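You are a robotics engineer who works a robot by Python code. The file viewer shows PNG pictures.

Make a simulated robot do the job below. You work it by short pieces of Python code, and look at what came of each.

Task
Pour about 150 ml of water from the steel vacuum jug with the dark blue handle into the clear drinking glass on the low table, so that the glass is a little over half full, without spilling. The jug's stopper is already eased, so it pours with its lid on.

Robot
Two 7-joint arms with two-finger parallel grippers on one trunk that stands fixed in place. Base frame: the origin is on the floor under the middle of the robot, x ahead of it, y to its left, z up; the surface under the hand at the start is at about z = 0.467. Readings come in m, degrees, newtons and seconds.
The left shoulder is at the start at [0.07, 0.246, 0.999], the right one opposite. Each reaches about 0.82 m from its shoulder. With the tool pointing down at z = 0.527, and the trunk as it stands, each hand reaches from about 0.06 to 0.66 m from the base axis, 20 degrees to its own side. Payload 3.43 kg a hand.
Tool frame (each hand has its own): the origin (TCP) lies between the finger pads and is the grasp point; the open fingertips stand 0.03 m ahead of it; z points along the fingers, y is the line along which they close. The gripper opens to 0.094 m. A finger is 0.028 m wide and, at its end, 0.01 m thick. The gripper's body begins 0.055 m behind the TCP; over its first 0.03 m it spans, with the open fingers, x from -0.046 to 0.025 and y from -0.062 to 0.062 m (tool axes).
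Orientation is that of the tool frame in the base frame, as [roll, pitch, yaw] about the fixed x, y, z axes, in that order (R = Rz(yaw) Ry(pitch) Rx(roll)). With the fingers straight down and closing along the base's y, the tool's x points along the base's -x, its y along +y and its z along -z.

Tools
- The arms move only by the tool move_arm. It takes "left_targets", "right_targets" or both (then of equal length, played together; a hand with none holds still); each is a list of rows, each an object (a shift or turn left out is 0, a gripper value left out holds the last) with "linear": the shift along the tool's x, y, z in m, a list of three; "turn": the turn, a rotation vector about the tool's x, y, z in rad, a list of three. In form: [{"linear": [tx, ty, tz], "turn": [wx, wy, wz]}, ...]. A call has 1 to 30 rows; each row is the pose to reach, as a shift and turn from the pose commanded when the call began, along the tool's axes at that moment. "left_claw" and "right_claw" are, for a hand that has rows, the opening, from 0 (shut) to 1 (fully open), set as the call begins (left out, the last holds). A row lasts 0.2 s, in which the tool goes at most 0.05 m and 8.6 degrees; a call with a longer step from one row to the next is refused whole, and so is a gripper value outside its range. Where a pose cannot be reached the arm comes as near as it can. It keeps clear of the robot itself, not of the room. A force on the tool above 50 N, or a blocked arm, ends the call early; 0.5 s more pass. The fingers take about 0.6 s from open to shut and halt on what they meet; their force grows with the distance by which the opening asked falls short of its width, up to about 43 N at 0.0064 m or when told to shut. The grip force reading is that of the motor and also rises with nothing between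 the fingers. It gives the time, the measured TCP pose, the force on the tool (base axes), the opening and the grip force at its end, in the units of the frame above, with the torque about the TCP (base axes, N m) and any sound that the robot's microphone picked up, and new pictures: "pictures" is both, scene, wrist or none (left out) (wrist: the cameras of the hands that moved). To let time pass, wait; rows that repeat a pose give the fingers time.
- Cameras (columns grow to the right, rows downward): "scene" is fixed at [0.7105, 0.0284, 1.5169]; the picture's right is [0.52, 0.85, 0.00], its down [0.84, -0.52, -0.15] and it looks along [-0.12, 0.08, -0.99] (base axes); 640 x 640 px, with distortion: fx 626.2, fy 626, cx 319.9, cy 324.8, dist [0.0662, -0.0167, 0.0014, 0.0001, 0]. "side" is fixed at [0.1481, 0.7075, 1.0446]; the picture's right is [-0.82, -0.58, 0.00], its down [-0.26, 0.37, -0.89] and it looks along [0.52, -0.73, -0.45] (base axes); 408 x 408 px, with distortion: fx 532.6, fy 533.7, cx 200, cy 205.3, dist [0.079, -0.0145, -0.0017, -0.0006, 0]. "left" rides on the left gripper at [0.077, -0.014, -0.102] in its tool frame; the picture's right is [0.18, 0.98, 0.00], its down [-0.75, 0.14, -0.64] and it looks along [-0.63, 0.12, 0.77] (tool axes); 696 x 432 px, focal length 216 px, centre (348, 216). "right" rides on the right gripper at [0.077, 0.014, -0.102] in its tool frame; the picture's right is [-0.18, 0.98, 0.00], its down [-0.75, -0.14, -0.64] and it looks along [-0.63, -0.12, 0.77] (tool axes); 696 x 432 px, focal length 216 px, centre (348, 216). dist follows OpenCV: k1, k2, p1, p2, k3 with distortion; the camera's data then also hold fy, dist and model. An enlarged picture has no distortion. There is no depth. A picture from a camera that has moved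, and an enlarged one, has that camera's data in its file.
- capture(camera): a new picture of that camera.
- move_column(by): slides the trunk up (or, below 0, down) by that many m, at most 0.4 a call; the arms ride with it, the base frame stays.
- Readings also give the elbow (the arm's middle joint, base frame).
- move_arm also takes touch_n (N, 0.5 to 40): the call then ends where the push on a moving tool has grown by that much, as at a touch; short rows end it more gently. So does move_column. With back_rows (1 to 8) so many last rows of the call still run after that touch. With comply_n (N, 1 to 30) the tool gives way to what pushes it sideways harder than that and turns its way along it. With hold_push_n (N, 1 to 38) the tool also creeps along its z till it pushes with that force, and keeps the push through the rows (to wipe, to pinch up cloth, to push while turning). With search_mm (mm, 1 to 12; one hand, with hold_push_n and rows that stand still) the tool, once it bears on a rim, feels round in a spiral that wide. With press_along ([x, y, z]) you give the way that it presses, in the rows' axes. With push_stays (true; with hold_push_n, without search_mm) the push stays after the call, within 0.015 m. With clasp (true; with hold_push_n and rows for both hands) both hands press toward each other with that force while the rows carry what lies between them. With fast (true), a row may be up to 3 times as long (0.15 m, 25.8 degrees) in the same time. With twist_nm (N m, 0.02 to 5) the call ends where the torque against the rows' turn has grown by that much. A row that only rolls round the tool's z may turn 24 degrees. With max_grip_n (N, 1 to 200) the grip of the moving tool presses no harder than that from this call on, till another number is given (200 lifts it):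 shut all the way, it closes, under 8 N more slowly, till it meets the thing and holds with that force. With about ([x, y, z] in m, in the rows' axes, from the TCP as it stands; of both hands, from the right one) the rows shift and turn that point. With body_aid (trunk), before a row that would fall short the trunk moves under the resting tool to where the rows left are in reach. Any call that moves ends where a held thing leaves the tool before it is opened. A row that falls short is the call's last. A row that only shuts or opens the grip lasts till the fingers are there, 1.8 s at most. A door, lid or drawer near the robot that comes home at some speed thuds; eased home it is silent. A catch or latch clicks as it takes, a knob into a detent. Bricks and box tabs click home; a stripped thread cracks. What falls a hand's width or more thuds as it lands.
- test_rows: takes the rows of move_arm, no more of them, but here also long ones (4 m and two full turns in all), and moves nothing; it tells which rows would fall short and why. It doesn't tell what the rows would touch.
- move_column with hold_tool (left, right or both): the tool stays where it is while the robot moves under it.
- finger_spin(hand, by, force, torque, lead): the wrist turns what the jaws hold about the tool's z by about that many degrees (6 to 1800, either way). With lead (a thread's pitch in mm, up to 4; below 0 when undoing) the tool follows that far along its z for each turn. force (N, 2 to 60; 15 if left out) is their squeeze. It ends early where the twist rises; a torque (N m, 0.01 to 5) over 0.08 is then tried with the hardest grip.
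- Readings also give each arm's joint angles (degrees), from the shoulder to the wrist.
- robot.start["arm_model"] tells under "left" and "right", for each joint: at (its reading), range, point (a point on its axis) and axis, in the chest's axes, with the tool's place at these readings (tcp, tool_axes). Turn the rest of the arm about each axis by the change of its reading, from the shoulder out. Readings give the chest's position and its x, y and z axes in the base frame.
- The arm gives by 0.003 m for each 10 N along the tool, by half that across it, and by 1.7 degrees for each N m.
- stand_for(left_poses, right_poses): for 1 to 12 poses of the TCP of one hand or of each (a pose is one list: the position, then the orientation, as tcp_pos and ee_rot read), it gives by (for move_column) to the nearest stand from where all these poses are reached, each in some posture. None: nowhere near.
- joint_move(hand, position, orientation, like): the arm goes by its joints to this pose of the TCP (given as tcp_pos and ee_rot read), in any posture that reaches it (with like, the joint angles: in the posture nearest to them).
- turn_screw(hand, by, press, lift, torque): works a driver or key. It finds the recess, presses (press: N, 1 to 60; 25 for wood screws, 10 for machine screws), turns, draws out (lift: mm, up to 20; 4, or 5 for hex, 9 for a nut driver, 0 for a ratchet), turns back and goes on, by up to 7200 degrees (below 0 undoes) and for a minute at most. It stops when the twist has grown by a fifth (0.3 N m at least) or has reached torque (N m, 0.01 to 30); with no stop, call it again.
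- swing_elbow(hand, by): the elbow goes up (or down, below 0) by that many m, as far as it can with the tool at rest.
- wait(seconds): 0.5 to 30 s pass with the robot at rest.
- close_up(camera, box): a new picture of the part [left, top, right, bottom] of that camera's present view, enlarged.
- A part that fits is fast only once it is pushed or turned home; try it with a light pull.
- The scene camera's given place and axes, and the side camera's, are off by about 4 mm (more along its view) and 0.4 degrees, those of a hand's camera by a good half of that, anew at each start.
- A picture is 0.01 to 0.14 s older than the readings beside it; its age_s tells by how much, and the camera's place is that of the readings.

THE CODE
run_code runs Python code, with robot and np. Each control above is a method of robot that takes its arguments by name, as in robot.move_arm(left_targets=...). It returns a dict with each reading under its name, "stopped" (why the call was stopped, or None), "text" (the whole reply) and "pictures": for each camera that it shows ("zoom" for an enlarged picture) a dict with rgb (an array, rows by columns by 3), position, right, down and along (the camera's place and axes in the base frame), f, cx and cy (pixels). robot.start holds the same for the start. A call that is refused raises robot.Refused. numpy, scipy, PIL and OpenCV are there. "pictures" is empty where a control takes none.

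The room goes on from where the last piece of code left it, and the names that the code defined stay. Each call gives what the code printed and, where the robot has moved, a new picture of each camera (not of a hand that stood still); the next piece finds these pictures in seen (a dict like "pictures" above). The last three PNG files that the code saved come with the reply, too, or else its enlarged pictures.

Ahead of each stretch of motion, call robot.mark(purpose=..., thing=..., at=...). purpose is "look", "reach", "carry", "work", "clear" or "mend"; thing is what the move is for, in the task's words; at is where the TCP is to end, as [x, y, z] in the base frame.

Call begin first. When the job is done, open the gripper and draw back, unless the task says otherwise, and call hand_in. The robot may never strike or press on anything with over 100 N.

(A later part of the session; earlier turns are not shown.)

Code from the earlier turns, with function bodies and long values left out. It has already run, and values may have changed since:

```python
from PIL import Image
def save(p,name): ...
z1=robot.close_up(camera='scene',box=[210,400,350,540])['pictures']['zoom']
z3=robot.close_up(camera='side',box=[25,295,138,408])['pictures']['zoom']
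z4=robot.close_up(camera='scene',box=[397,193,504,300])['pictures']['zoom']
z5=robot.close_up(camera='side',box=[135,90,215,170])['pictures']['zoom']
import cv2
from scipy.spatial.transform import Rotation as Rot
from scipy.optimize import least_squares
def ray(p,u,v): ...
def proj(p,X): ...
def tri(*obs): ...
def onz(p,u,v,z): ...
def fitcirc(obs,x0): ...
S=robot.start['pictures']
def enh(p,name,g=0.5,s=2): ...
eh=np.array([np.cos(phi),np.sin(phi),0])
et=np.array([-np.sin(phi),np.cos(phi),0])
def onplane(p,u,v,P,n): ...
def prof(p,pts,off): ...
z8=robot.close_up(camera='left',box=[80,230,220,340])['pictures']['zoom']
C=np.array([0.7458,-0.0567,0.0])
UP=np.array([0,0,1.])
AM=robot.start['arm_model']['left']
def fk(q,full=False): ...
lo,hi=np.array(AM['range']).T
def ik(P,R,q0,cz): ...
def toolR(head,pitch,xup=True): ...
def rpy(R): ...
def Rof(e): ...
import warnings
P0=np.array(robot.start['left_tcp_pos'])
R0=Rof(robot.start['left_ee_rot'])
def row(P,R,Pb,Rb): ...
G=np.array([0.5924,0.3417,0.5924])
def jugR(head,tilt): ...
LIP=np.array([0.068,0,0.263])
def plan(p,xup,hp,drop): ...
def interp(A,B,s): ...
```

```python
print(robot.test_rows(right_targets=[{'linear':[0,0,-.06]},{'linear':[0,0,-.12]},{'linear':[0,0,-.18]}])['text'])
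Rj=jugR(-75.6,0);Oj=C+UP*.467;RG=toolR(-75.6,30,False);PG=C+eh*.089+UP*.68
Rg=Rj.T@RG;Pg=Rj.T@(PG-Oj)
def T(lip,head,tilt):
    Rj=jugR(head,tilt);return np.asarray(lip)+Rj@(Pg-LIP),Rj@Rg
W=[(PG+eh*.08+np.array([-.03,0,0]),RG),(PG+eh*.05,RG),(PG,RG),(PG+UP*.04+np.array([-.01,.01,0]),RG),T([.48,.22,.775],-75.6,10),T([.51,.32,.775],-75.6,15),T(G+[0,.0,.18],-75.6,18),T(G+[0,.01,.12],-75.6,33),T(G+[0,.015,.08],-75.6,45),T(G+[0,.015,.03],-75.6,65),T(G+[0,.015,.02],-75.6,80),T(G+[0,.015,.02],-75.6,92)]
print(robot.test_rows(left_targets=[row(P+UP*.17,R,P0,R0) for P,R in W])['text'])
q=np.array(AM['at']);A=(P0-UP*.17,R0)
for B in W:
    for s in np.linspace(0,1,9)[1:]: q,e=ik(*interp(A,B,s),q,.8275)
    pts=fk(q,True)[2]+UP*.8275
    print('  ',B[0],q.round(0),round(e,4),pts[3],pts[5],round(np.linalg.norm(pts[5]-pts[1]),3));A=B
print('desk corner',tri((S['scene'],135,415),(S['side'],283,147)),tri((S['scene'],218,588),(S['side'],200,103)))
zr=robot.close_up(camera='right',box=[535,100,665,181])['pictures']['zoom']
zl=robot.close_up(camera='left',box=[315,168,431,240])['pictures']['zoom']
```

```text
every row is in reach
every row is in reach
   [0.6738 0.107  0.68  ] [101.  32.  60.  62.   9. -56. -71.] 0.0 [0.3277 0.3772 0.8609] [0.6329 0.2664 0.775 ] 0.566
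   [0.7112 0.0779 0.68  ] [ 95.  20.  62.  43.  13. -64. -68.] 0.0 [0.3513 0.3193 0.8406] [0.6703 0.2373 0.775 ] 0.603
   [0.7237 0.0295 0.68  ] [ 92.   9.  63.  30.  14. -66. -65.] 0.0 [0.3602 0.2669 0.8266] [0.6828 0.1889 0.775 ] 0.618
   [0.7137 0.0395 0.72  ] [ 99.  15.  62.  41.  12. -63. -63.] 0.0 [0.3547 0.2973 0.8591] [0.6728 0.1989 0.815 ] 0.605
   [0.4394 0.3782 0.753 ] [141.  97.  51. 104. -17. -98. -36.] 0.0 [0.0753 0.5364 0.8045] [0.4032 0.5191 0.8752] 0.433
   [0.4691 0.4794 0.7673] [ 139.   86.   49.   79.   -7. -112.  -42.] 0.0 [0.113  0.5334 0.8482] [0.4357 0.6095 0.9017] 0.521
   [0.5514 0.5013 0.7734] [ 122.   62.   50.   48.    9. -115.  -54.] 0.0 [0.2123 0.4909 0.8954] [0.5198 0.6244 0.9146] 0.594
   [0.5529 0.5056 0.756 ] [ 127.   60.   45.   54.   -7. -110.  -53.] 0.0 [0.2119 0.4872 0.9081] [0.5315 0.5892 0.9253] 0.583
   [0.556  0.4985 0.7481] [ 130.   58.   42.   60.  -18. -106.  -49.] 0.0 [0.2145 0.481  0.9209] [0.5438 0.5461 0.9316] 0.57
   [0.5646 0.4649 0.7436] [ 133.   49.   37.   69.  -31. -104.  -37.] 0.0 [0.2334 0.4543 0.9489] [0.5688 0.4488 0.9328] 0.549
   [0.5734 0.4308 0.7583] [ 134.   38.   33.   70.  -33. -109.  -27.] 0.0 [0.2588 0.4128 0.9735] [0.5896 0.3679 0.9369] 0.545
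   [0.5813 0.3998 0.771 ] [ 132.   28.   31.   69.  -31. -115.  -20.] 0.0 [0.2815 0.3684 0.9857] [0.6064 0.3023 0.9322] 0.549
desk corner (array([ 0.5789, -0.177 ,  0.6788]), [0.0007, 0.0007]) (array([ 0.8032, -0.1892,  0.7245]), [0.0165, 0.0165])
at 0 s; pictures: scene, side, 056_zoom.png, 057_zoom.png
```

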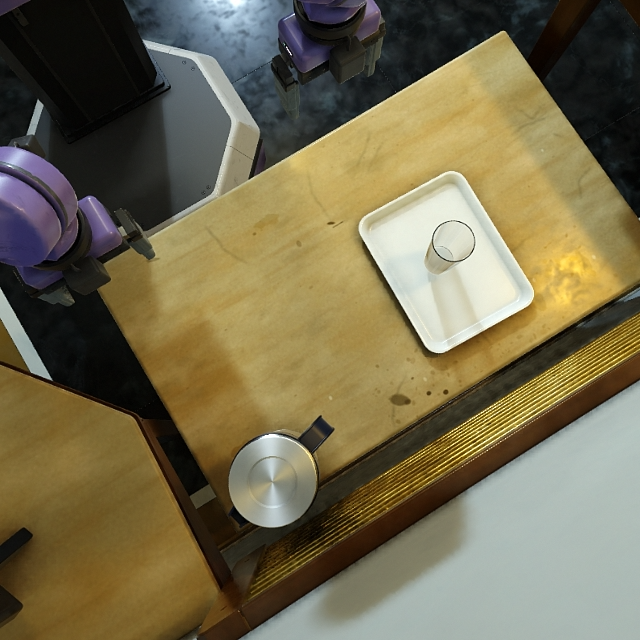

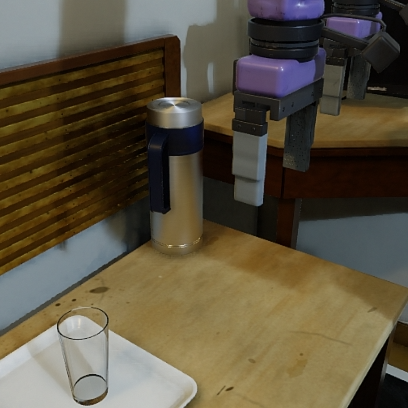

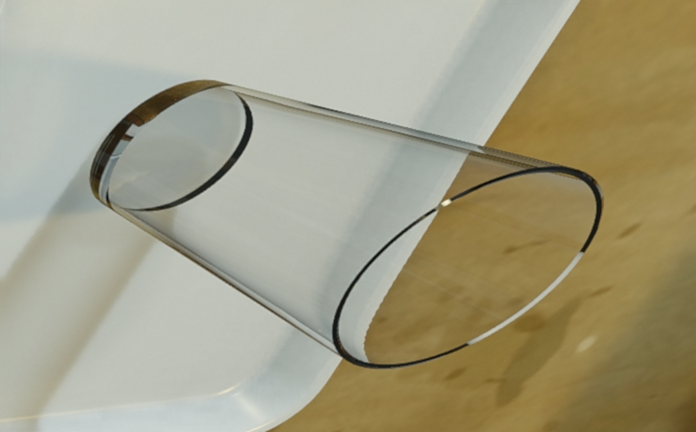

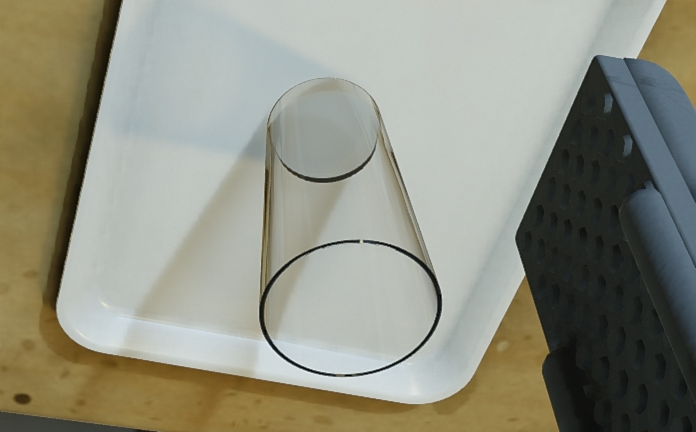

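```python
from scipy.interpolate import CubicSpline, PchipInterpolator
print('rim 4 views',fitcirc([(z4,[(211,283),(333,163),(467,295),(343,413),(248,199),(430,200),(430,378),(248,374)]),(z3,[(113,115),(215,45),(300,92),(190,162),(150,62),(270,139),(130,147),(280,61)]),(zl,[(259,312),(442,300),(358,239),(343,378)]),(zr,[(332,332),(603,203),(560,166),(382,369)])],[.5,.2,.6,.033]))
LOG=[]
def show(r):
    print({k:r[k] for k in r if k.startswith('left') or k in('t','stopped','chest position')})
PRE=PG+eh*.058+np.array([-.004,0,0])
robot.mark(purpose='reach',thing='steel vacuum jug with the dark blue handle',at=[float(v) for v in PG])
r=robot.move_column(by=-0.17,hold_tool='right');print(r['text'])
CMD=(P0-UP*.17,R0)
def go(poses,**kw):
    global CMD
    rows=[row(P,R,*CMD) for P,R in poses]
    r=robot.move_arm(left_targets=rows,**kw);LOG.append(r)
    CMD=poses[-1] if r['stopped'] is None else (np.array(r['left_tcp_pos']),Rof(r['left_ee_rot']))
    return r
def ease(n):
    s=np.arange(1,n+1)/n;return 0.5-0.5*np.cos(np.pi*s)
if r['stopped'] is None:
    CMD=(np.array(r['left_tcp_pos']),Rof(r['left_ee_rot']))
    M=np.array([.66,.17,.69])
    poses=[((1-s)**2*CMD[0]+2*s*(1-s)*M+s*s*PRE,interp(CMD,(PRE,RG),s)[1]) for s in ease(20)]
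    t=robot.test_rows(left_targets=[row(P,R,*CMD) for P,R in poses])['text'];print(t)
    if t.startswith('every'):
        r=go(poses,left_claw=0.6);print(r['text']);print(PRE,rpy(RG))
```

```text
rim 4 views (array([0.5938, 0.3395, 0.5908, 0.033 ]), np.float64(0.0064789820506886385))
t: 3.1
left_tcp_pos: [0.3817, 0.2389, 0.6707]
left_ee_rot: [180.0, 0.0, -179.9]
left_force: [0.1, 0.7, 0.6]
left_moment: [0.0, -0.03, 0.0]
left_opening: 0.094
left_grasp_force: 0.0
left_joint angles: [169.0, 1.0, 1.8, 131.3, 9.2, -43.8, 14.6]
left_elbow: [0.1531, 0.2502, 1.1041]
right_tcp_pos: [0.4393, -0.0971, 0.8358]
right_ee_rot: [-180.0, 0.0, -180.0]
right_force: [-0.4, -0.6, -0.2]
right_moment: [-0.04, 0.01, -0.03]
right_opening: 0.094
right_grasp_force: 0.1
right_joint angles: [139.4, 31.2, 65.1, 101.1, 97.3, 106.0, -154.1]
right_elbow: [0.2519, -0.3706, 1.0205]
trunk travel left (down, up): [-0.409, 0.431]
chest position: [0.0002, -0.0002, 0.8285]
chest axes: [[1.0, 0.0, -0.0002], [0.0, 1.0, 0.0], [0.0002, 0.0, 1.0]]
every row is in reach
t: 7.6
left_tcp_pos: [0.7057, 0.0832, 0.6782]
left_ee_rot: [179.9, 60.0, 104.3]
left_force: [0.9, 0.0, -0.1]
left_moment: [-0.05, 0.03, -0.01]
left_opening: 0.0559
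left_grasp_force: 0.0
left_joint angles: [96.3, 22.1, 61.8, 46.7, 12.2, -62.2, -68.7]
left_elbow: [0.3489, 0.3338, 0.8444]
right_tcp_pos: [0.4393, -0.097, 0.8353]
right_ee_rot: [-180.0, 0.0, -180.0]
right_force: [-0.2, 0.5, 0.6]
right_moment: [-0.03, -0.02, -0.01]
right_opening: 0.094
right_grasp_force: 0.1
right_joint angles: [139.4, 31.3, 65.1, 101.1, 97.2, 106.0, -154.0]
right_elbow: [0.2495, -0.3736, 1.0193]
left joints allow a turn about the tool's z of: [120.0, -250.0]
trunk travel left (down, up): [-0.409, 0.431]
chest position: [0.0002, -0.0002, 0.8285]
chest axes: [[1.0, 0.0, -0.0001], [0.0, 1.0, 0.0], [0.0001, 0.0, 1.0]]
[0.7052 0.0857 0.68  ] [180.   60.  104.4]
at 8 s; pictures: scene, left, side
```

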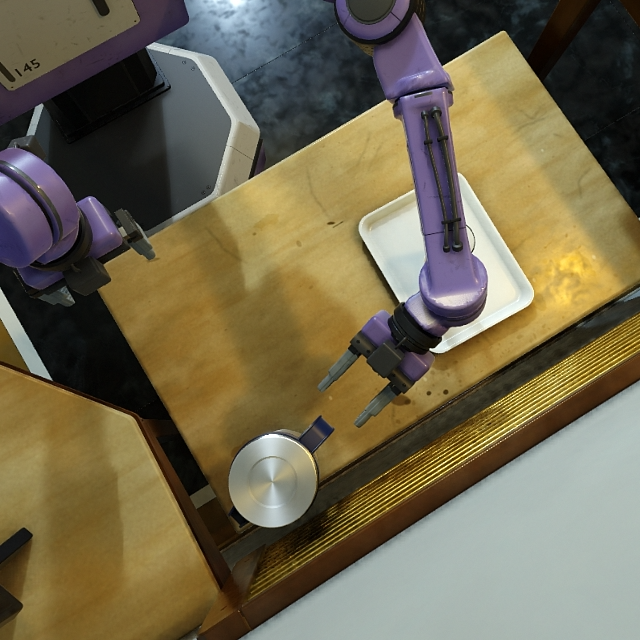

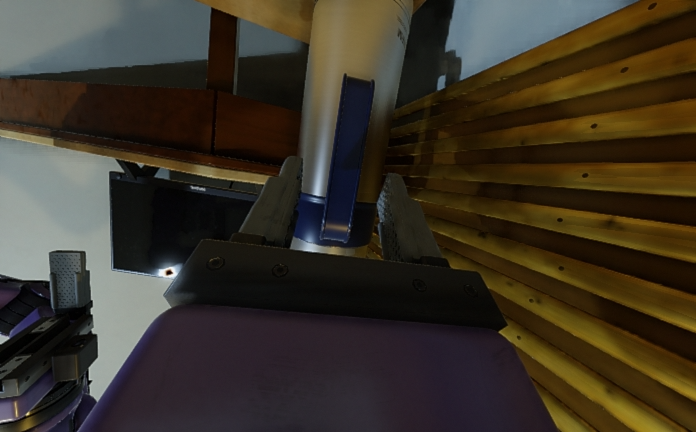

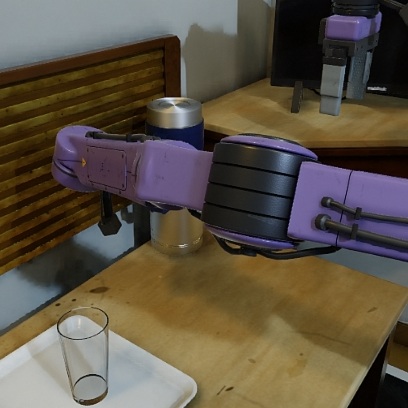

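```python
Pm=np.array(r['left_tcp_pos']);Rm=Rof(r['left_ee_rot'])
za=robot.close_up(camera='scene',box=[285,345,415,475])['pictures']['zoom']
zb=robot.close_up(camera='left',box=[180,55,510,260])['pictures']['zoom']
def over(p,pts,name,g=.6,s=1,lines=()):
    a=((np.asarray(p['rgb'])/255.)**g*255).astype(np.uint8)
    a=cv2.resize(a,None,fx=s,fy=s,interpolation=cv2.INTER_CUBIC)
    if len(pts):
      for u,v in proj(p,np.array(pts)): cv2.circle(a,(int(round(u*s)),int(round(v*s))),2,(255,0,0),-1)
    for L in lines: cv2.polylines(a,[np.round(proj(p,np.array(L))*s).astype(np.int32)],False,(0,255,0),1)
    Image.fromarray(a).save(name)
hp=[(.0534,.7257),(.0725,.7224),(.0855,.7168),(.0915,.7079),(.0947,.68),(.0945,.65),(.0945,.62),(.0943,.5922),(.0874,.58),(.054,.5742)]
pts=[C+eh*a+UP*b+et*s for a,b in hp for s in(-.0115,.0115)]
tips=[Pm+Rm@np.array([x,y,.03]) for x in(-.014,.014) for y in(-.028,.028)]
over(za,pts+tips,'a.png');over(zb,pts+tips,'b.png',s=2,lines=[[C+et*s+UP*.467,C+et*s+UP*.76] for s in(-.053,.053)])
```

```text
at 8 s; pictures: a.png, b.png
```

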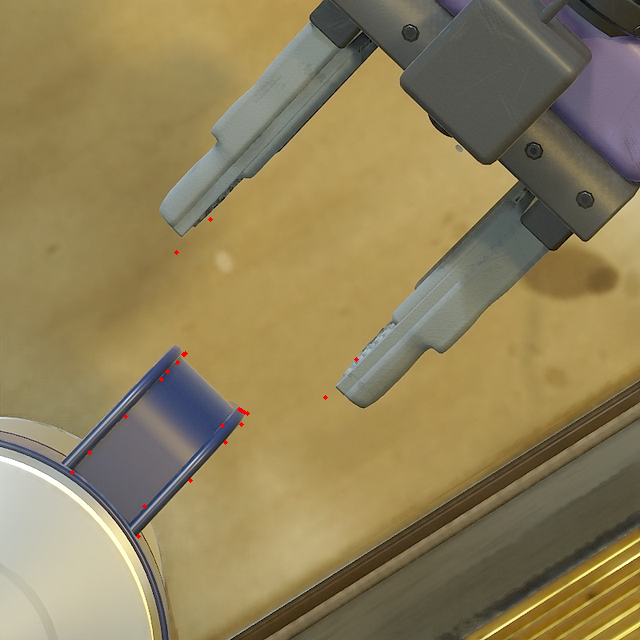

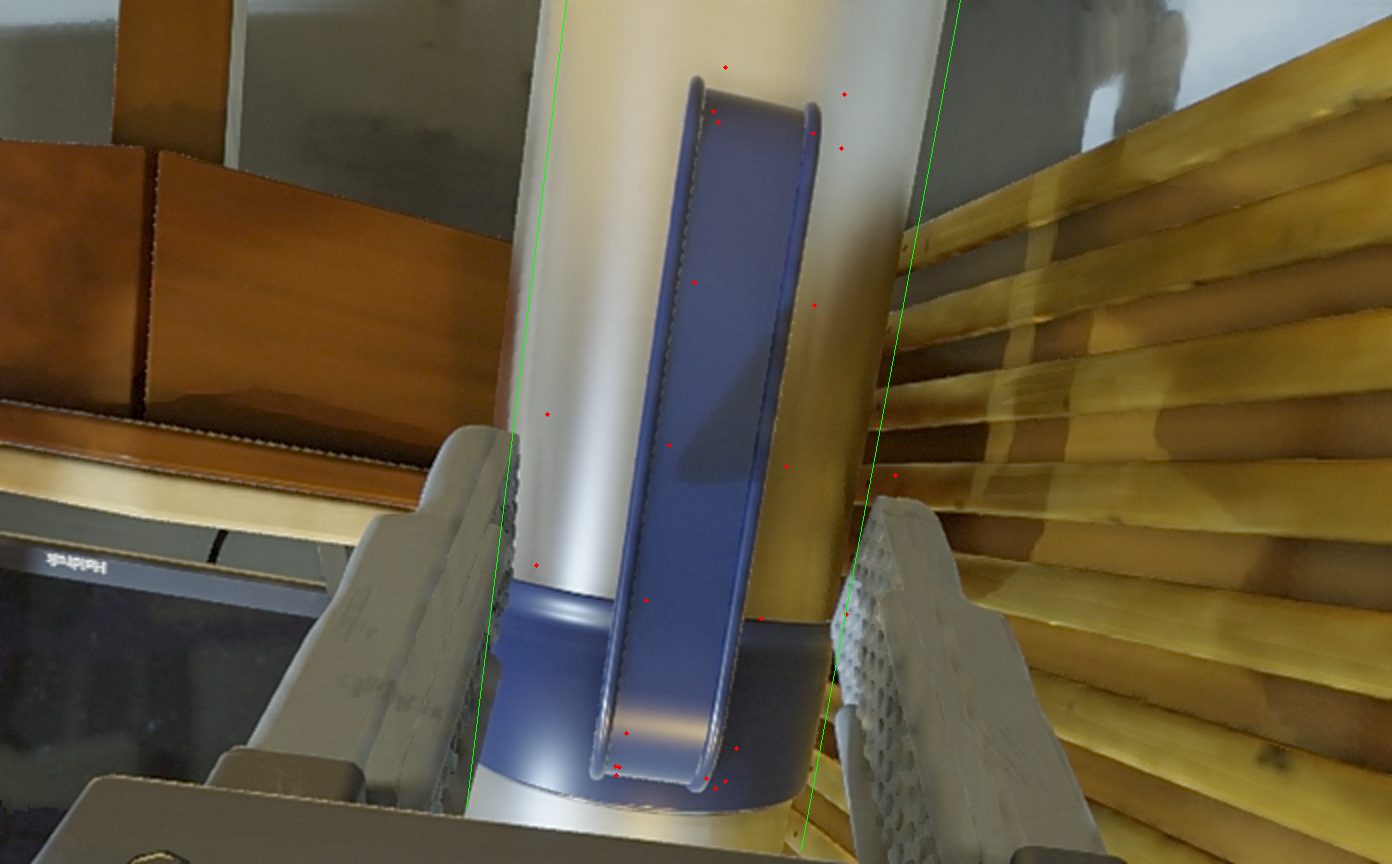

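```python
PG2=PG+et*.001
robot.mark(purpose='reach',thing='dark blue handle of the steel vacuum jug',at=[float(v) for v in PG2])
A=CMD
r=go([interp(A,(PG2,RG),s) for s in ease(6)],left_claw=0.5);show(r)
r_open=r
if r['stopped'] is None and np.linalg.norm(np.array(r['left_tcp_pos'])-PG2)<.006 and np.linalg.norm(r['left_force'])<3:
    r=go([CMD],left_claw=0.0);show(r)
```

```text
{'stopped': None, 't': 9.3, 'left_tcp_pos': [0.7232, 0.0273, 0.6788], 'left_ee_rot': [-180.0, 60.0, 104.3], 'left_force': [0.7, 0.2, 0.8], 'left_moment': [0.0, -0.04, 0.04], 'left_opening': 0.0472, 'left_grasp_force': 0.1, 'left_joint angles': [92.5, 9.2, 62.7, 30.8, 13.8, -65.6, -65.4], 'left_elbow': [0.3582, 0.2681, 0.8282], "left joints allow a turn about the tool's z of": [110.0, -240.0], 'chest position': [0.0003, -0.0003, 0.8285]}
{'stopped': None, 't': 9.8, 'left_tcp_pos': [0.723, 0.0269, 0.6785], 'left_ee_rot': [179.9, 60.0, 104.3], 'left_force': [-1.3, 0.4, -0.1], 'left_mean force': [-0.3, 0.24, -0.34], 'left_moment': [-0.14, -0.02, -0.02], 'left_opening': 0.0293, 'left_grasp_force': 43.0, 'left_joint angles': [92.5, 9.2, 62.7, 31.0, 13.8, -65.5, -65.4], 'left_elbow': [0.3609, 0.2648, 0.827], "left joints allow a turn about the tool's z of": [110.0, -240.0], 'chest position': [0.0003, -0.0002, 0.8285]}
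at 10 s; pictures: scene, left, side
```

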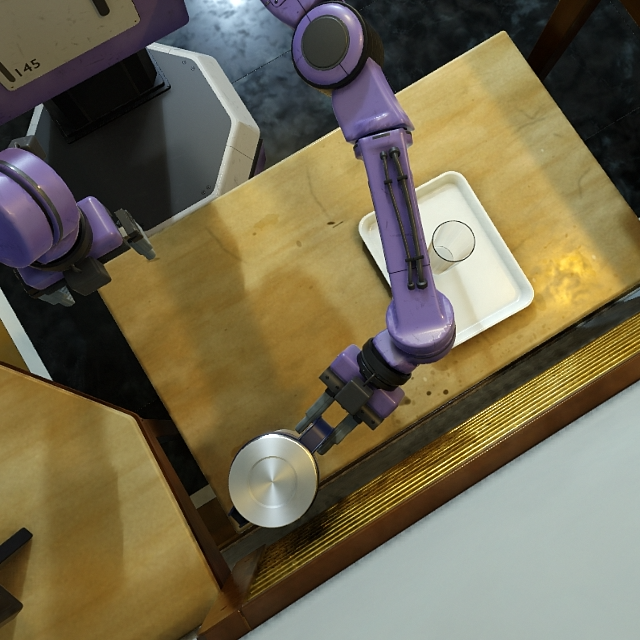

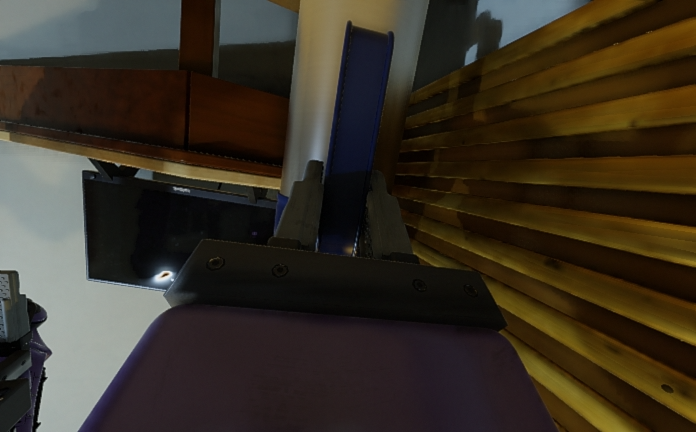

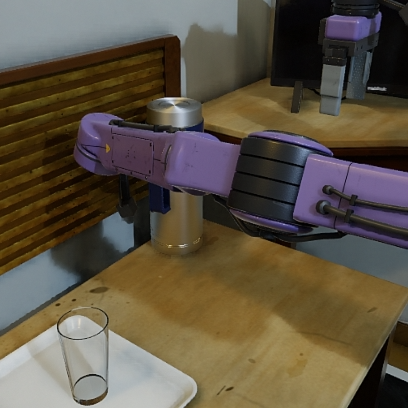

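```python
r_grip=r
c=robot.close_up(camera='scene',box=[220,370,385,535]);za0=c['pictures']['zoom'];print(c['text'])
zb0=robot.close_up(camera='left',box=[140,0,560,261])['pictures']['zoom']
zs0=robot.close_up(camera='side',box=[90,85,270,265])['pictures']['zoom']
L0=seen['left']
```

```text
3.89 times; it has an f, cx and cy of its own
at 10 s; pictures: 068_zoom.png, 069_zoom.png, 070_zoom.png
```

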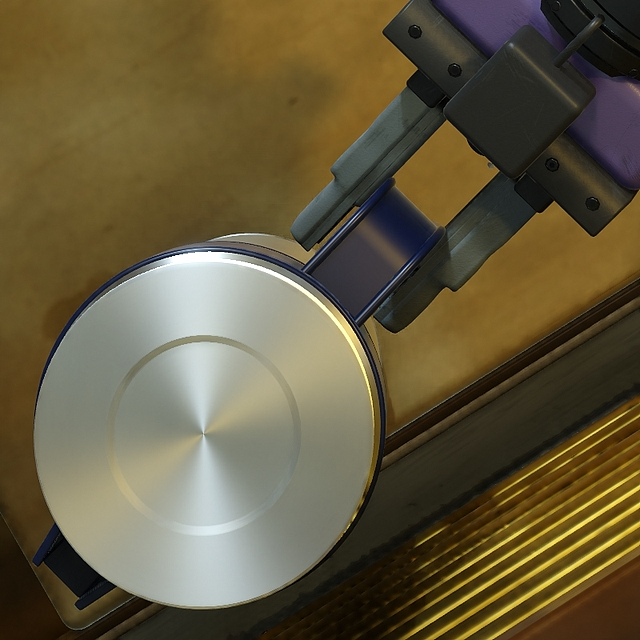

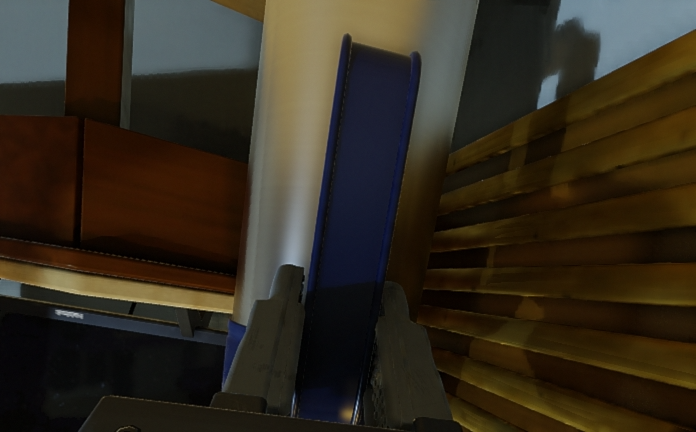

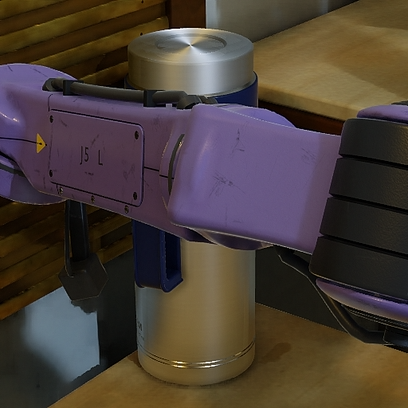

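```python
PL=PG2+UP*.03+np.array([-.004,.003,0])
robot.mark(purpose='carry',thing='steel vacuum jug with the dark blue handle',at=[float(v) for v in PL])
r=go([(PG2+UP*.03*s+np.array([-.004,.003,0])*s*s,RG) for s in ease(6)]);show(r)
za1=robot.close_up(camera='scene',box=[220,370,385,535])['pictures']['zoom']
zb1=robot.close_up(camera='left',box=[140,0,560,261])['pictures']['zoom']
zs1=robot.close_up(camera='side',box=[90,85,270,265])['pictures']['zoom']
```

```text
{'stopped': None, 't': 11.4, 'left_tcp_pos': [0.7175, 0.0315, 0.7085], 'left_ee_rot': [179.9, 60.0, 104.5], 'left_force': [-0.4, 2.2, -0.9], 'left_moment': [0.06, 0.0, 0.05], 'left_opening': 0.0311, 'left_grasp_force': 0.0, 'left_joint angles': [97.1, 12.6, 61.8, 37.4, 13.2, -63.9, -63.3], 'left_elbow': [0.3585, 0.2807, 0.8507], "left joints allow a turn about the tool's z of": [120.0, -240.0], 'chest position': [0.0002, 0.0001, 0.8285]}
at 12 s; pictures: scene, left, side, 072_zoom.png, 073_zoom.png, 074_zoom.png
```

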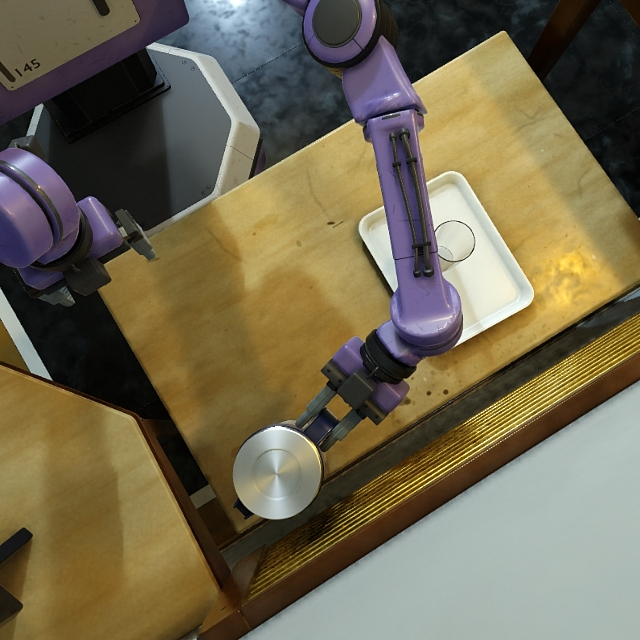

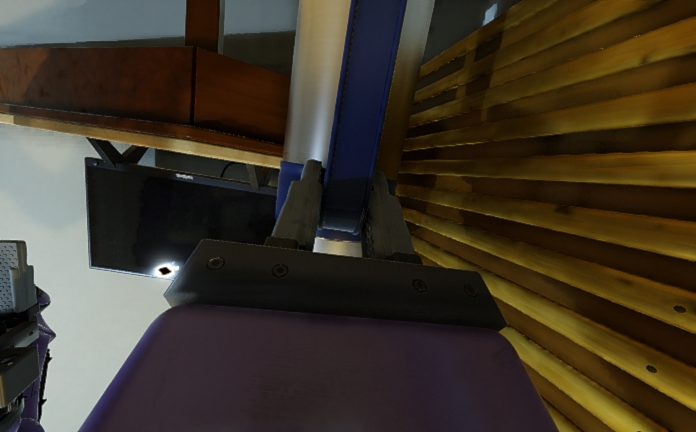

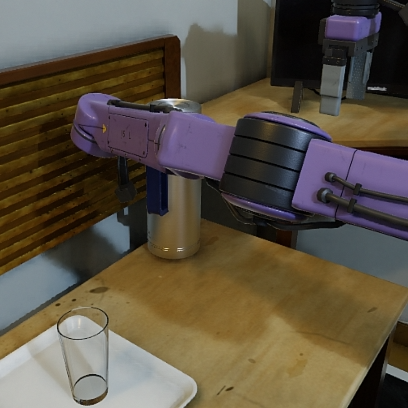

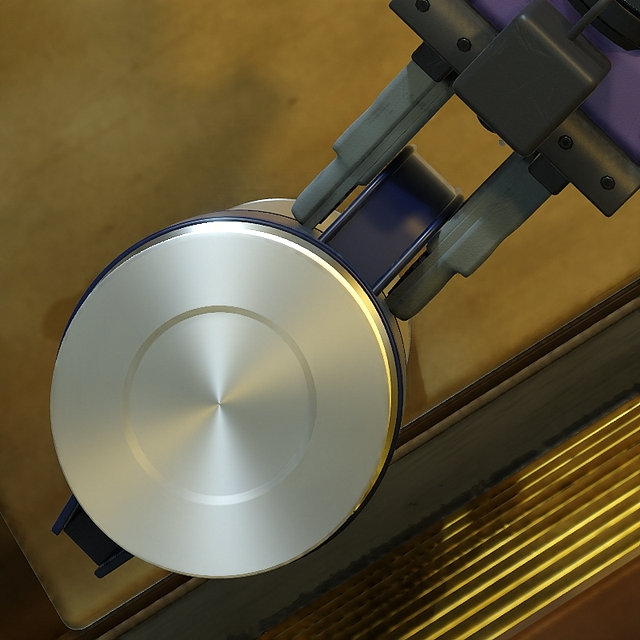

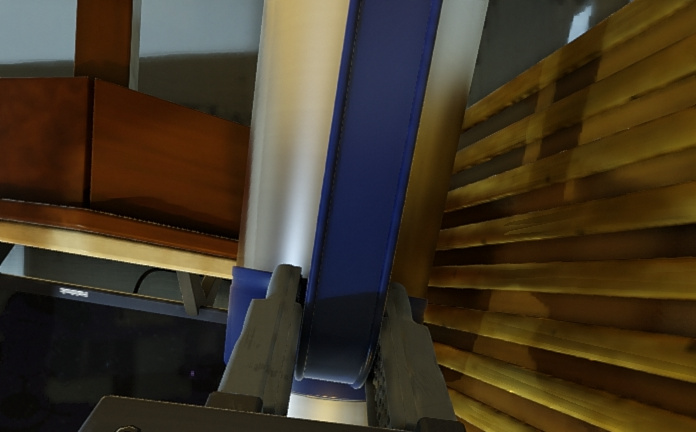

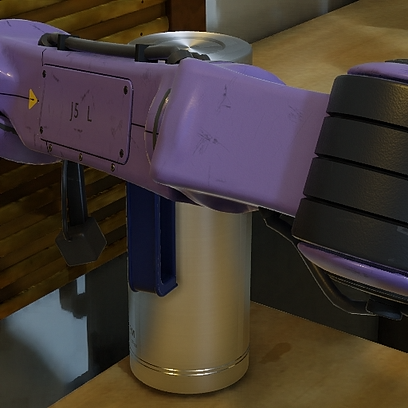

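```python
print(r_grip['text']);print('----');print(r['text'])
print(onz(za0,203.5,433.5,.7626),onz(za1,219,404,.7626))
for z,pp in ((za0,[(306,268),(388,181),(360,322),(441,230)]),(za1,[(322,238),(410,147),(379,290),(459,198)])):
    print([onz(z,u,v,.72) for u,v in pp])
print([onz(za0,u,v,.73) for u,v in [(36,563),(79,606)]],[onz(za1,u,v,.73) for u,v in [(55,531),(98,574)]])
```

```text
t: 9.8
left_tcp_pos: [0.723, 0.0269, 0.6785]
left_ee_rot: [179.9, 60.0, 104.3]
left_force: [-1.3, 0.4, -0.1]
left_mean force: [-0.3, 0.24, -0.34]
left_moment: [-0.14, -0.02, -0.02]
left_opening: 0.0293
left_grasp_force: 43.0
left_joint angles: [92.5, 9.2, 62.7, 31.0, 13.8, -65.5, -65.4]
left_elbow: [0.3609, 0.2648, 0.827]
right_tcp_pos: [0.4391, -0.0975, 0.8347]
right_ee_rot: [-180.0, 0.0, -180.0]
right_force: [1.1, -0.1, 0.2]
right_mean force: [-0.06, -0.02, -0.21]
right_moment: [0.02, 0.0, -0.03]
right_opening: 0.094
right_grasp_force: 0.0
right_joint angles: [139.4, 31.3, 65.1, 101.1, 97.2, 106.0, -154.0]
right_elbow: [0.2512, -0.3741, 1.0224]
left joints allow a turn about the tool's z of: [110.0, -240.0]
trunk travel left (down, up): [-0.409, 0.431]
chest position: [0.0003, -0.0002, 0.8285]
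chest axes: [[1.0, 0.0, -0.0003], [0.0, 1.0, 0.0], [0.0003, 0.0, 1.0]]
----
t: 11.4
left_tcp_pos: [0.7175, 0.0315, 0.7085]
left_ee_rot: [179.9, 60.0, 104.5]
left_force: [-0.4, 2.2, -0.9]
left_moment: [0.06, 0.0, 0.05]
left_opening: 0.0311
left_grasp_force: 0.0
left_joint angles: [97.1, 12.6, 61.8, 37.4, 13.2, -63.9, -63.3]
left_elbow: [0.3585, 0.2807, 0.8507]
right_tcp_pos: [0.439, -0.0974, 0.8348]
right_ee_rot: [-180.0, 0.0, -180.0]
right_force: [0.2, -0.3, 0.2]
right_moment: [0.02, 0.0, -0.02]
right_opening: 0.094
right_grasp_force: 0.2
right_joint angles: [139.4, 31.3, 65.1, 101.2, 97.2, 106.0, -154.0]
right_elbow: [0.2512, -0.3741, 1.0224]
left joints allow a turn about the tool's z of: [120.0, -240.0]
trunk travel left (down, up): [-0.409, 0.431]
chest position: [0.0002, 0.0001, 0.8285]
chest axes: [[1.0, 0.0003, -0.0001], [-0.0003, 1.0, -0.0004], [0.0001, 0.0004, 1.0]]
[ 0.7442 -0.0576  0.7626] [ 0.7392 -0.0491  0.7626]
[array([ 0.7188, -0.0075,  0.72  ]), array([0.709 , 0.0296, 0.72  ]), array([ 0.7425, -0.0016,  0.72  ]), array([0.7314, 0.0359, 0.72  ])]
[array([0.7134, 0.0019, 0.72  ]), array([0.7035, 0.0414, 0.72  ]), array([0.7371, 0.0089, 0.72  ]), array([0.7257, 0.0463, 0.72  ])]
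[array([ 0.752 , -0.1262,  0.73  ]), array([ 0.7702, -0.1214,  0.73  ])] [array([ 0.7467, -0.1163,  0.73  ]), array([ 0.765 , -0.1114,  0.73  ])]
at 12 s; pictures: none, as the robot has not moved
```

```python
zc=robot.close_up(camera='left',box=[285,150,401,260])['pictures']['zoom']
zd=robot.close_up(camera='scene',box=[275,365,382,472])['pictures']['zoom']
ze=robot.close_up(camera='right',box=[330,135,530,260])['pictures']['zoom']
enh(zc,'a.png',.5,1);enh(zd,'b.png',.6,2);enh(ze,'c.png',.6,2)
```

```text
at 12 s; pictures: a.png, b.png, c.png
```

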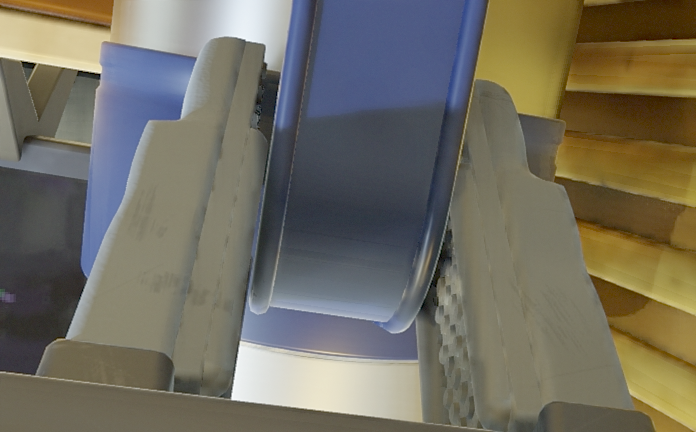

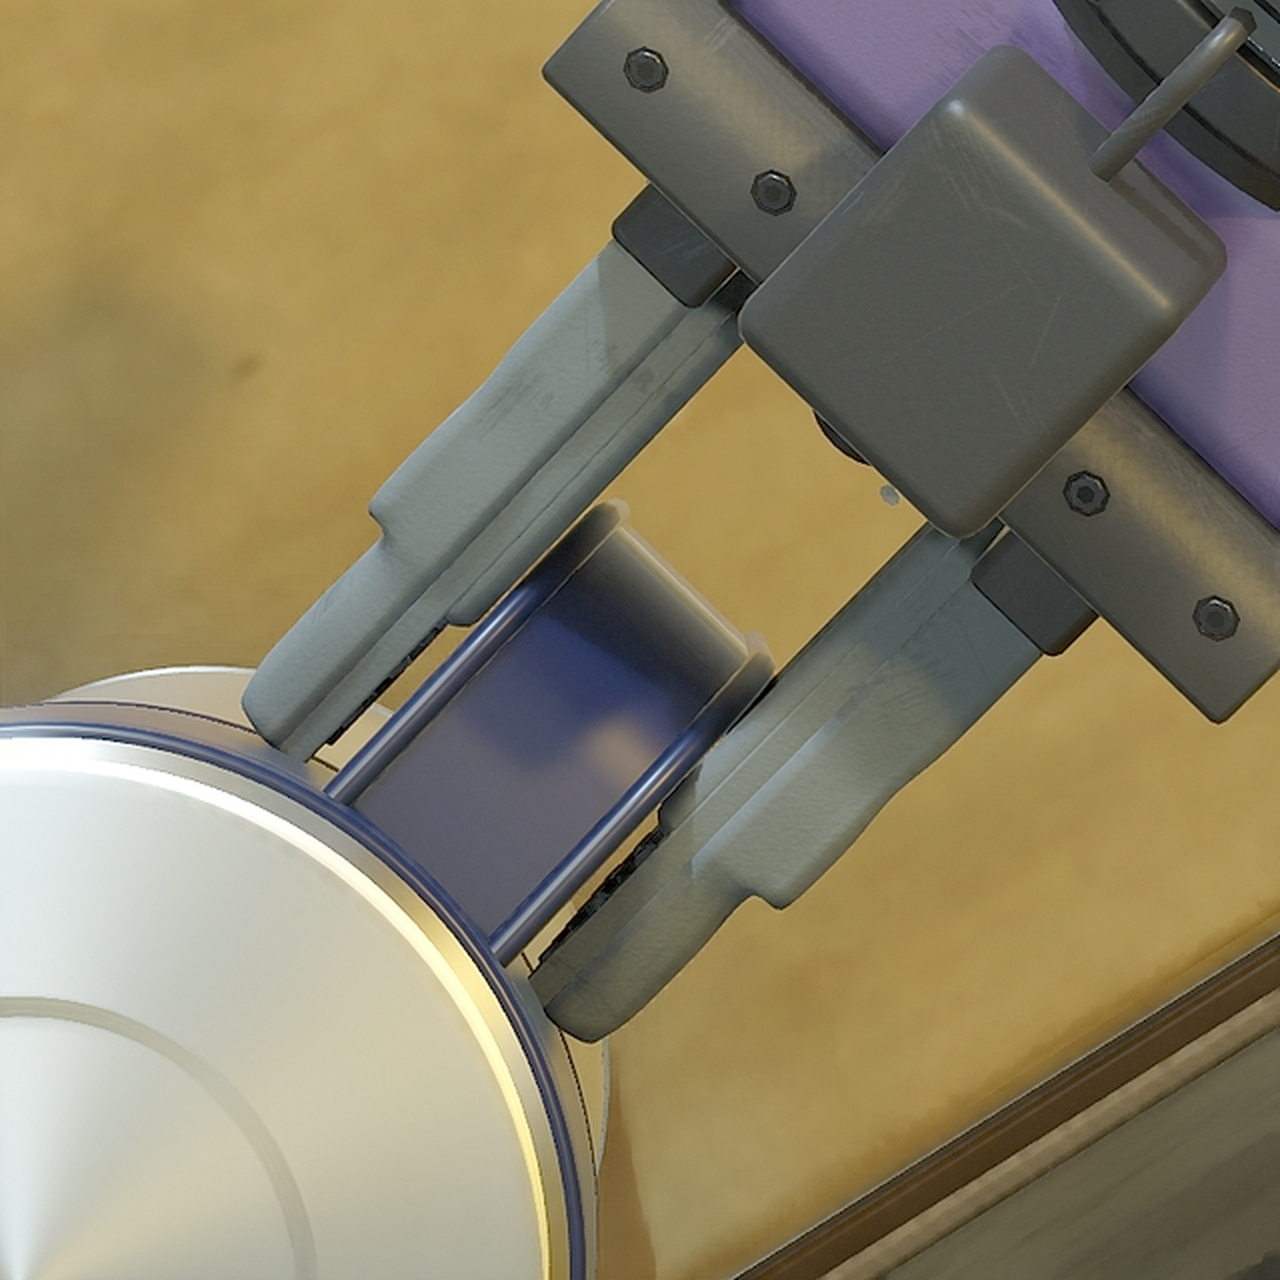

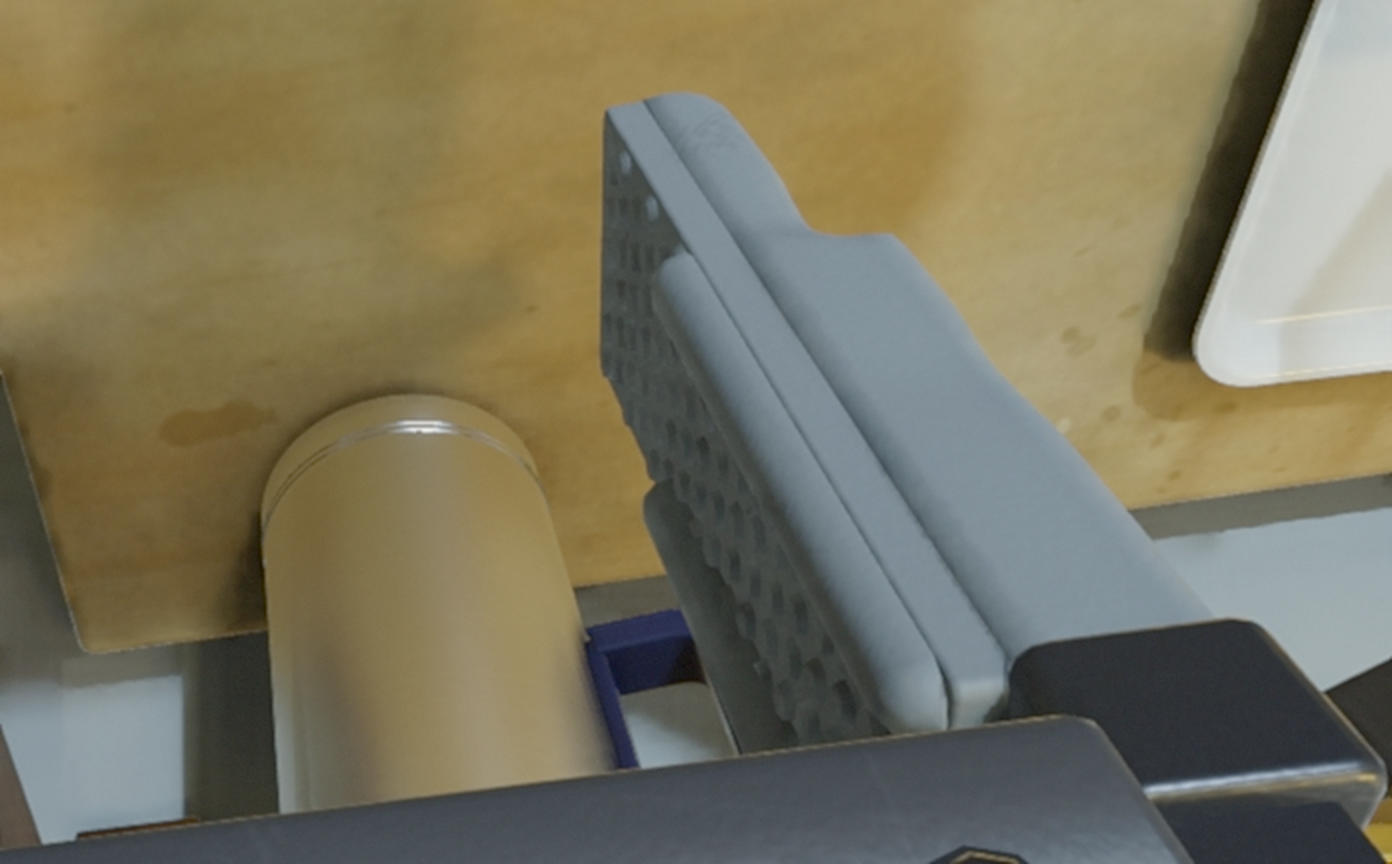

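```python
PG3=PG2+np.array([-.0054,.0101,.001])
robot.mark(purpose='mend',thing='dark blue handle of the steel vacuum jug',at=[float(v) for v in PG3])
A=CMD[0];M=A+eh*.014
r=go([((1-s)**2*A+2*s*(1-s)*M+s*s*PG3,RG) for s in ease(6)],left_claw=0.45);show(r)
za2=robot.close_up(camera='scene',box=[220,370,385,535])['pictures']['zoom']
zb2=robot.close_up(camera='left',box=[140,0,560,261])['pictures']['zoom']
zs2=robot.close_up(camera='side',box=[90,85,270,265])['pictures']['zoom']
```

```text
{'stopped': None, 't': 13.8, 'left_tcp_pos': [0.7165, 0.0396, 0.6796], 'left_ee_rot': [179.8, 60.1, 104.4], 'left_force': [-0.4, 1.2, 0.8], 'left_moment': [-0.04, 0.02, 0.05], 'left_opening': 0.0424, 'left_grasp_force': 0.1, 'left_joint angles': [94.4, 13.5, 61.9, 38.0, 13.2, -62.4, -66.8], 'left_elbow': [0.359, 0.2881, 0.8376], "left joints allow a turn about the tool's z of": [120.0, -250.0], 'chest position': [0.0002, -0.0001, 0.8285]}
at 14 s; pictures: scene, left, side, 080_zoom.png, 081_zoom.png, 082_zoom.png
```

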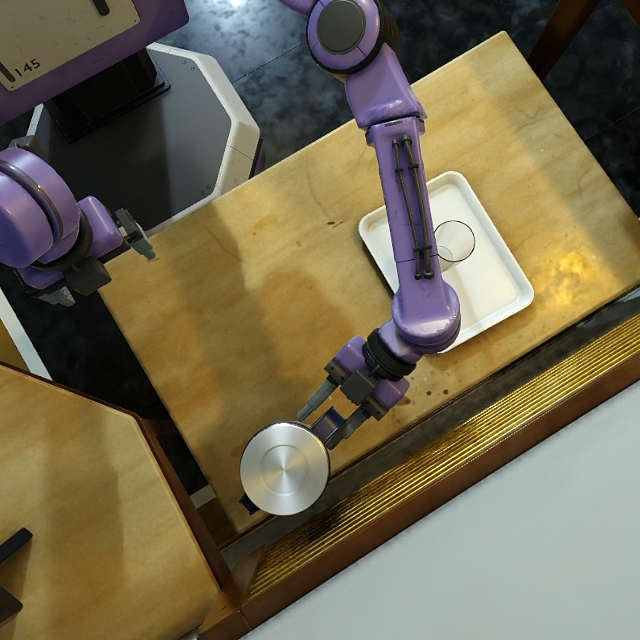

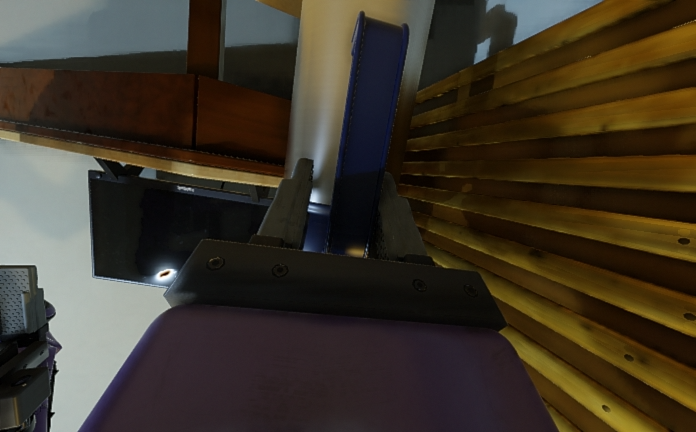

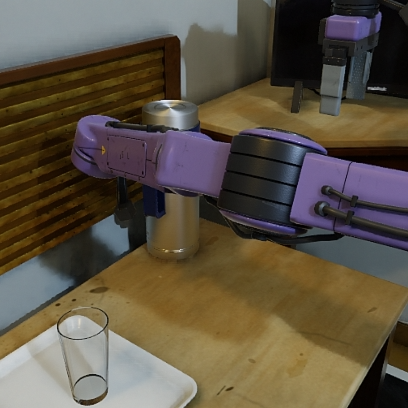

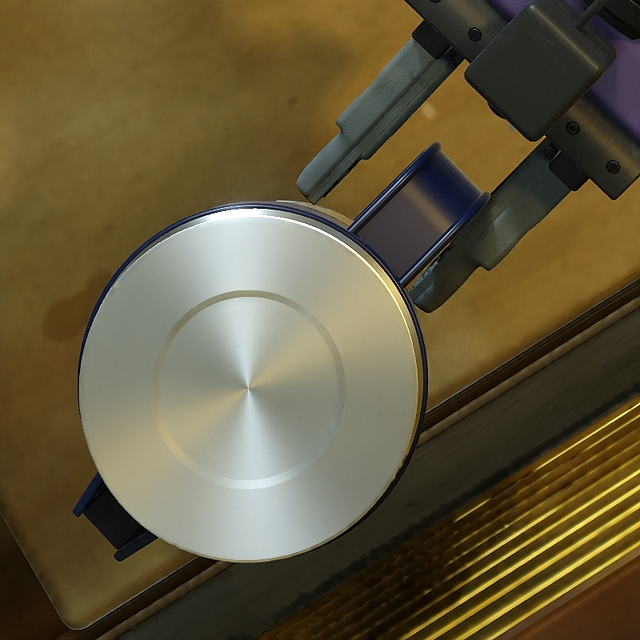

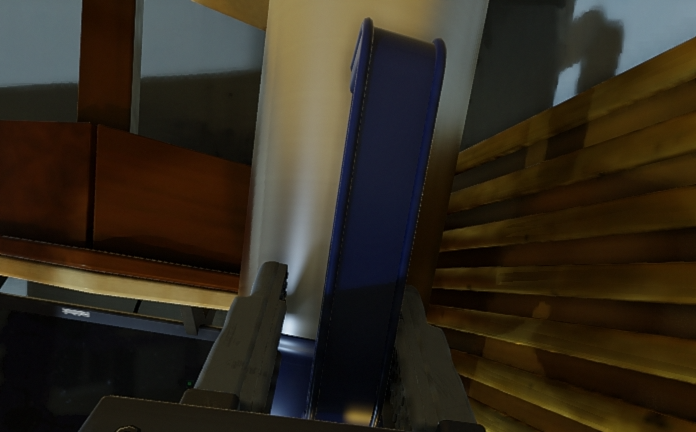

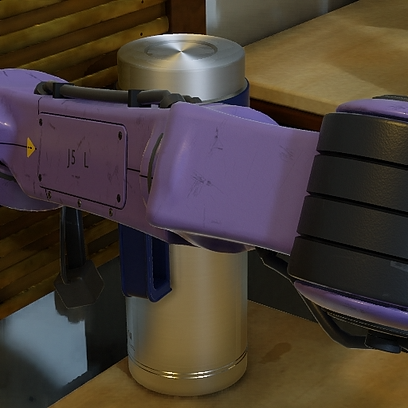

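```python
c2=onz(za2,248.5,388,.7626);print(c2,c2-onz(za0,203.5,433.5,.7626))
hp2=[onz(za2,u,v,.72) for u,v in [(350,230),(436,146),(404,284),(486,197)]];print(hp2)
sp2=[onz(za2,u,v,.73) for u,v in [(76,513),(118,557)]]
d=(hp2[1]+hp2[3])/2-(sp2[0]+sp2[1])/2;print(np.degrees(np.arctan2(d[1],d[0])))
print(tri((za2,248.5,388),(zs2,182,51)),tri((za0,203.5,433.5),(zs0,190.5,45)))
print(onz(zs2,187,394,.467)-onz(zs0,196,384.5,.467))
```

```text
[ 0.7398 -0.039   0.7626] [-0.0044  0.0185  0.    ]
[array([0.7159, 0.0109, 0.72  ]), array([0.7076, 0.0487, 0.72  ]), array([0.7397, 0.0167, 0.72  ]), array([0.73  , 0.0539, 0.72  ])]
102.85739953114724
(array([ 0.7408, -0.0382,  0.7628]), [0.0013, 0.0013]) (array([ 0.7456, -0.0564,  0.7626]), [0.0018, 0.0018])
[-0.0031  0.017   0.    ]
at 14 s; pictures: none, as the robot has not moved
```

```python
C2=C+np.array([-.0044,.0185,0]);H2=-77.1
ph=np.radians(H2+180);eh2=np.array([np.cos(ph),np.sin(ph),0]);et2=np.array([-np.sin(ph),np.cos(ph),0])
PG4=C2+eh2*.0855+et2*.0003+UP*.681;RG4=toolR(H2,30,False)
robot.mark(purpose='mend',thing='dark blue handle of the steel vacuum jug',at=[float(v) for v in PG4])
r=go([(PG4,RG4)],left_claw=0.45);show(r)
r=go([CMD]*3,left_claw=0.0);show(r);r_grip=r
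za3=robot.close_up(camera='scene',box=[220,370,385,535])['pictures']['zoom']
zb3=robot.close_up(camera='left',box=[140,0,560,261])['pictures']['zoom']
zs3=robot.close_up(camera='side',box=[90,85,270,265])['pictures']['zoom']
if r['left_grasp_force']>35:
    PL=PG4+UP*.02
    robot.mark(purpose='carry',thing='steel vacuum jug with the dark blue handle',at=[float(v) for v in PL])
    r=go([(PG4+UP*.02*s,toolR(H2,30-1.5*s,False)) for s in ease(6)],left_claw=0.0);show(r)
    za4=robot.close_up(camera='scene',box=[220,370,385,535])['pictures']['zoom']
    zb4=robot.close_up(camera='left',box=[140,0,560,261])['pictures']['zoom']
    zs4=robot.close_up(camera='side',box=[90,85,270,265])['pictures']['zoom']
    for n,a,b in(('a',za3,za4),('b',zb3,zb4),('c',zs3,zs4)): enh({'rgb':np.hstack([a['rgb'],b['rgb']])},n+'.png',.7,1)
```

```text
{'stopped': None, 't': 14.6, 'left_tcp_pos': [0.7207, 0.0419, 0.6796], 'left_ee_rot': [180.0, 60.1, 102.6], 'left_force': [-0.8, 0.1, 0.2], 'left_moment': [-0.02, -0.02, 0.01], 'left_opening': 0.0424, 'left_grasp_force': 0.0, 'left_joint angles': [92.1, 10.1, 63.2, 29.5, 15.0, -69.7, -65.7], 'left_elbow': [0.3584, 0.2693, 0.8259], "left joints allow a turn about the tool's z of": [110.0, -240.0], 'chest position': [0.0002, -0.0002, 0.8285]}
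{'stopped': None, 't': 16.2, 'left_tcp_pos': [0.7224, 0.0426, 0.6796], 'left_ee_rot': [-180.0, 60.1, 102.6], 'left_force': [-1.5, -0.8, -0.3], 'left_mean force': [-0.76, -0.08, 0.26], 'left_moment': [-0.28, 0.1, -0.05], 'left_opening': 0.0294, 'left_grasp_force': 42.7, 'left_joint angles': [91.9, 10.0, 63.3, 29.0, 15.2, -70.3, -65.6], 'left_elbow': [0.3627, 0.2694, 0.8244], "left joints allow a turn about the tool's z of": [110.0, -240.0], 'chest position': [0.0003, -0.0003, 0.8285]}
{'stopped': None, 't': 18.5, 'left_tcp_pos': [0.7222, 0.0441, 0.6997], 'left_ee_rot': [-179.9, 60.8, 102.8], 'left_force': [-0.3, -1.0, -9.9], 'left_moment': [0.33, 0.02, 0.03], 'left_opening': 0.0294, 'left_grasp_force': 43.3, 'left_joint angles': [94.2, 11.4, 63.4, 31.4, 15.4, -69.9, -64.5], 'left_elbow': [0.3609, 0.278, 0.8375], "left joints allow a turn about the tool's z of": [110.0, -240.0], 'chest position': [0.0017, -0.0007, 0.8278]}
at 19 s; pictures: scene, left, side, a.png, b.png, c.png
```

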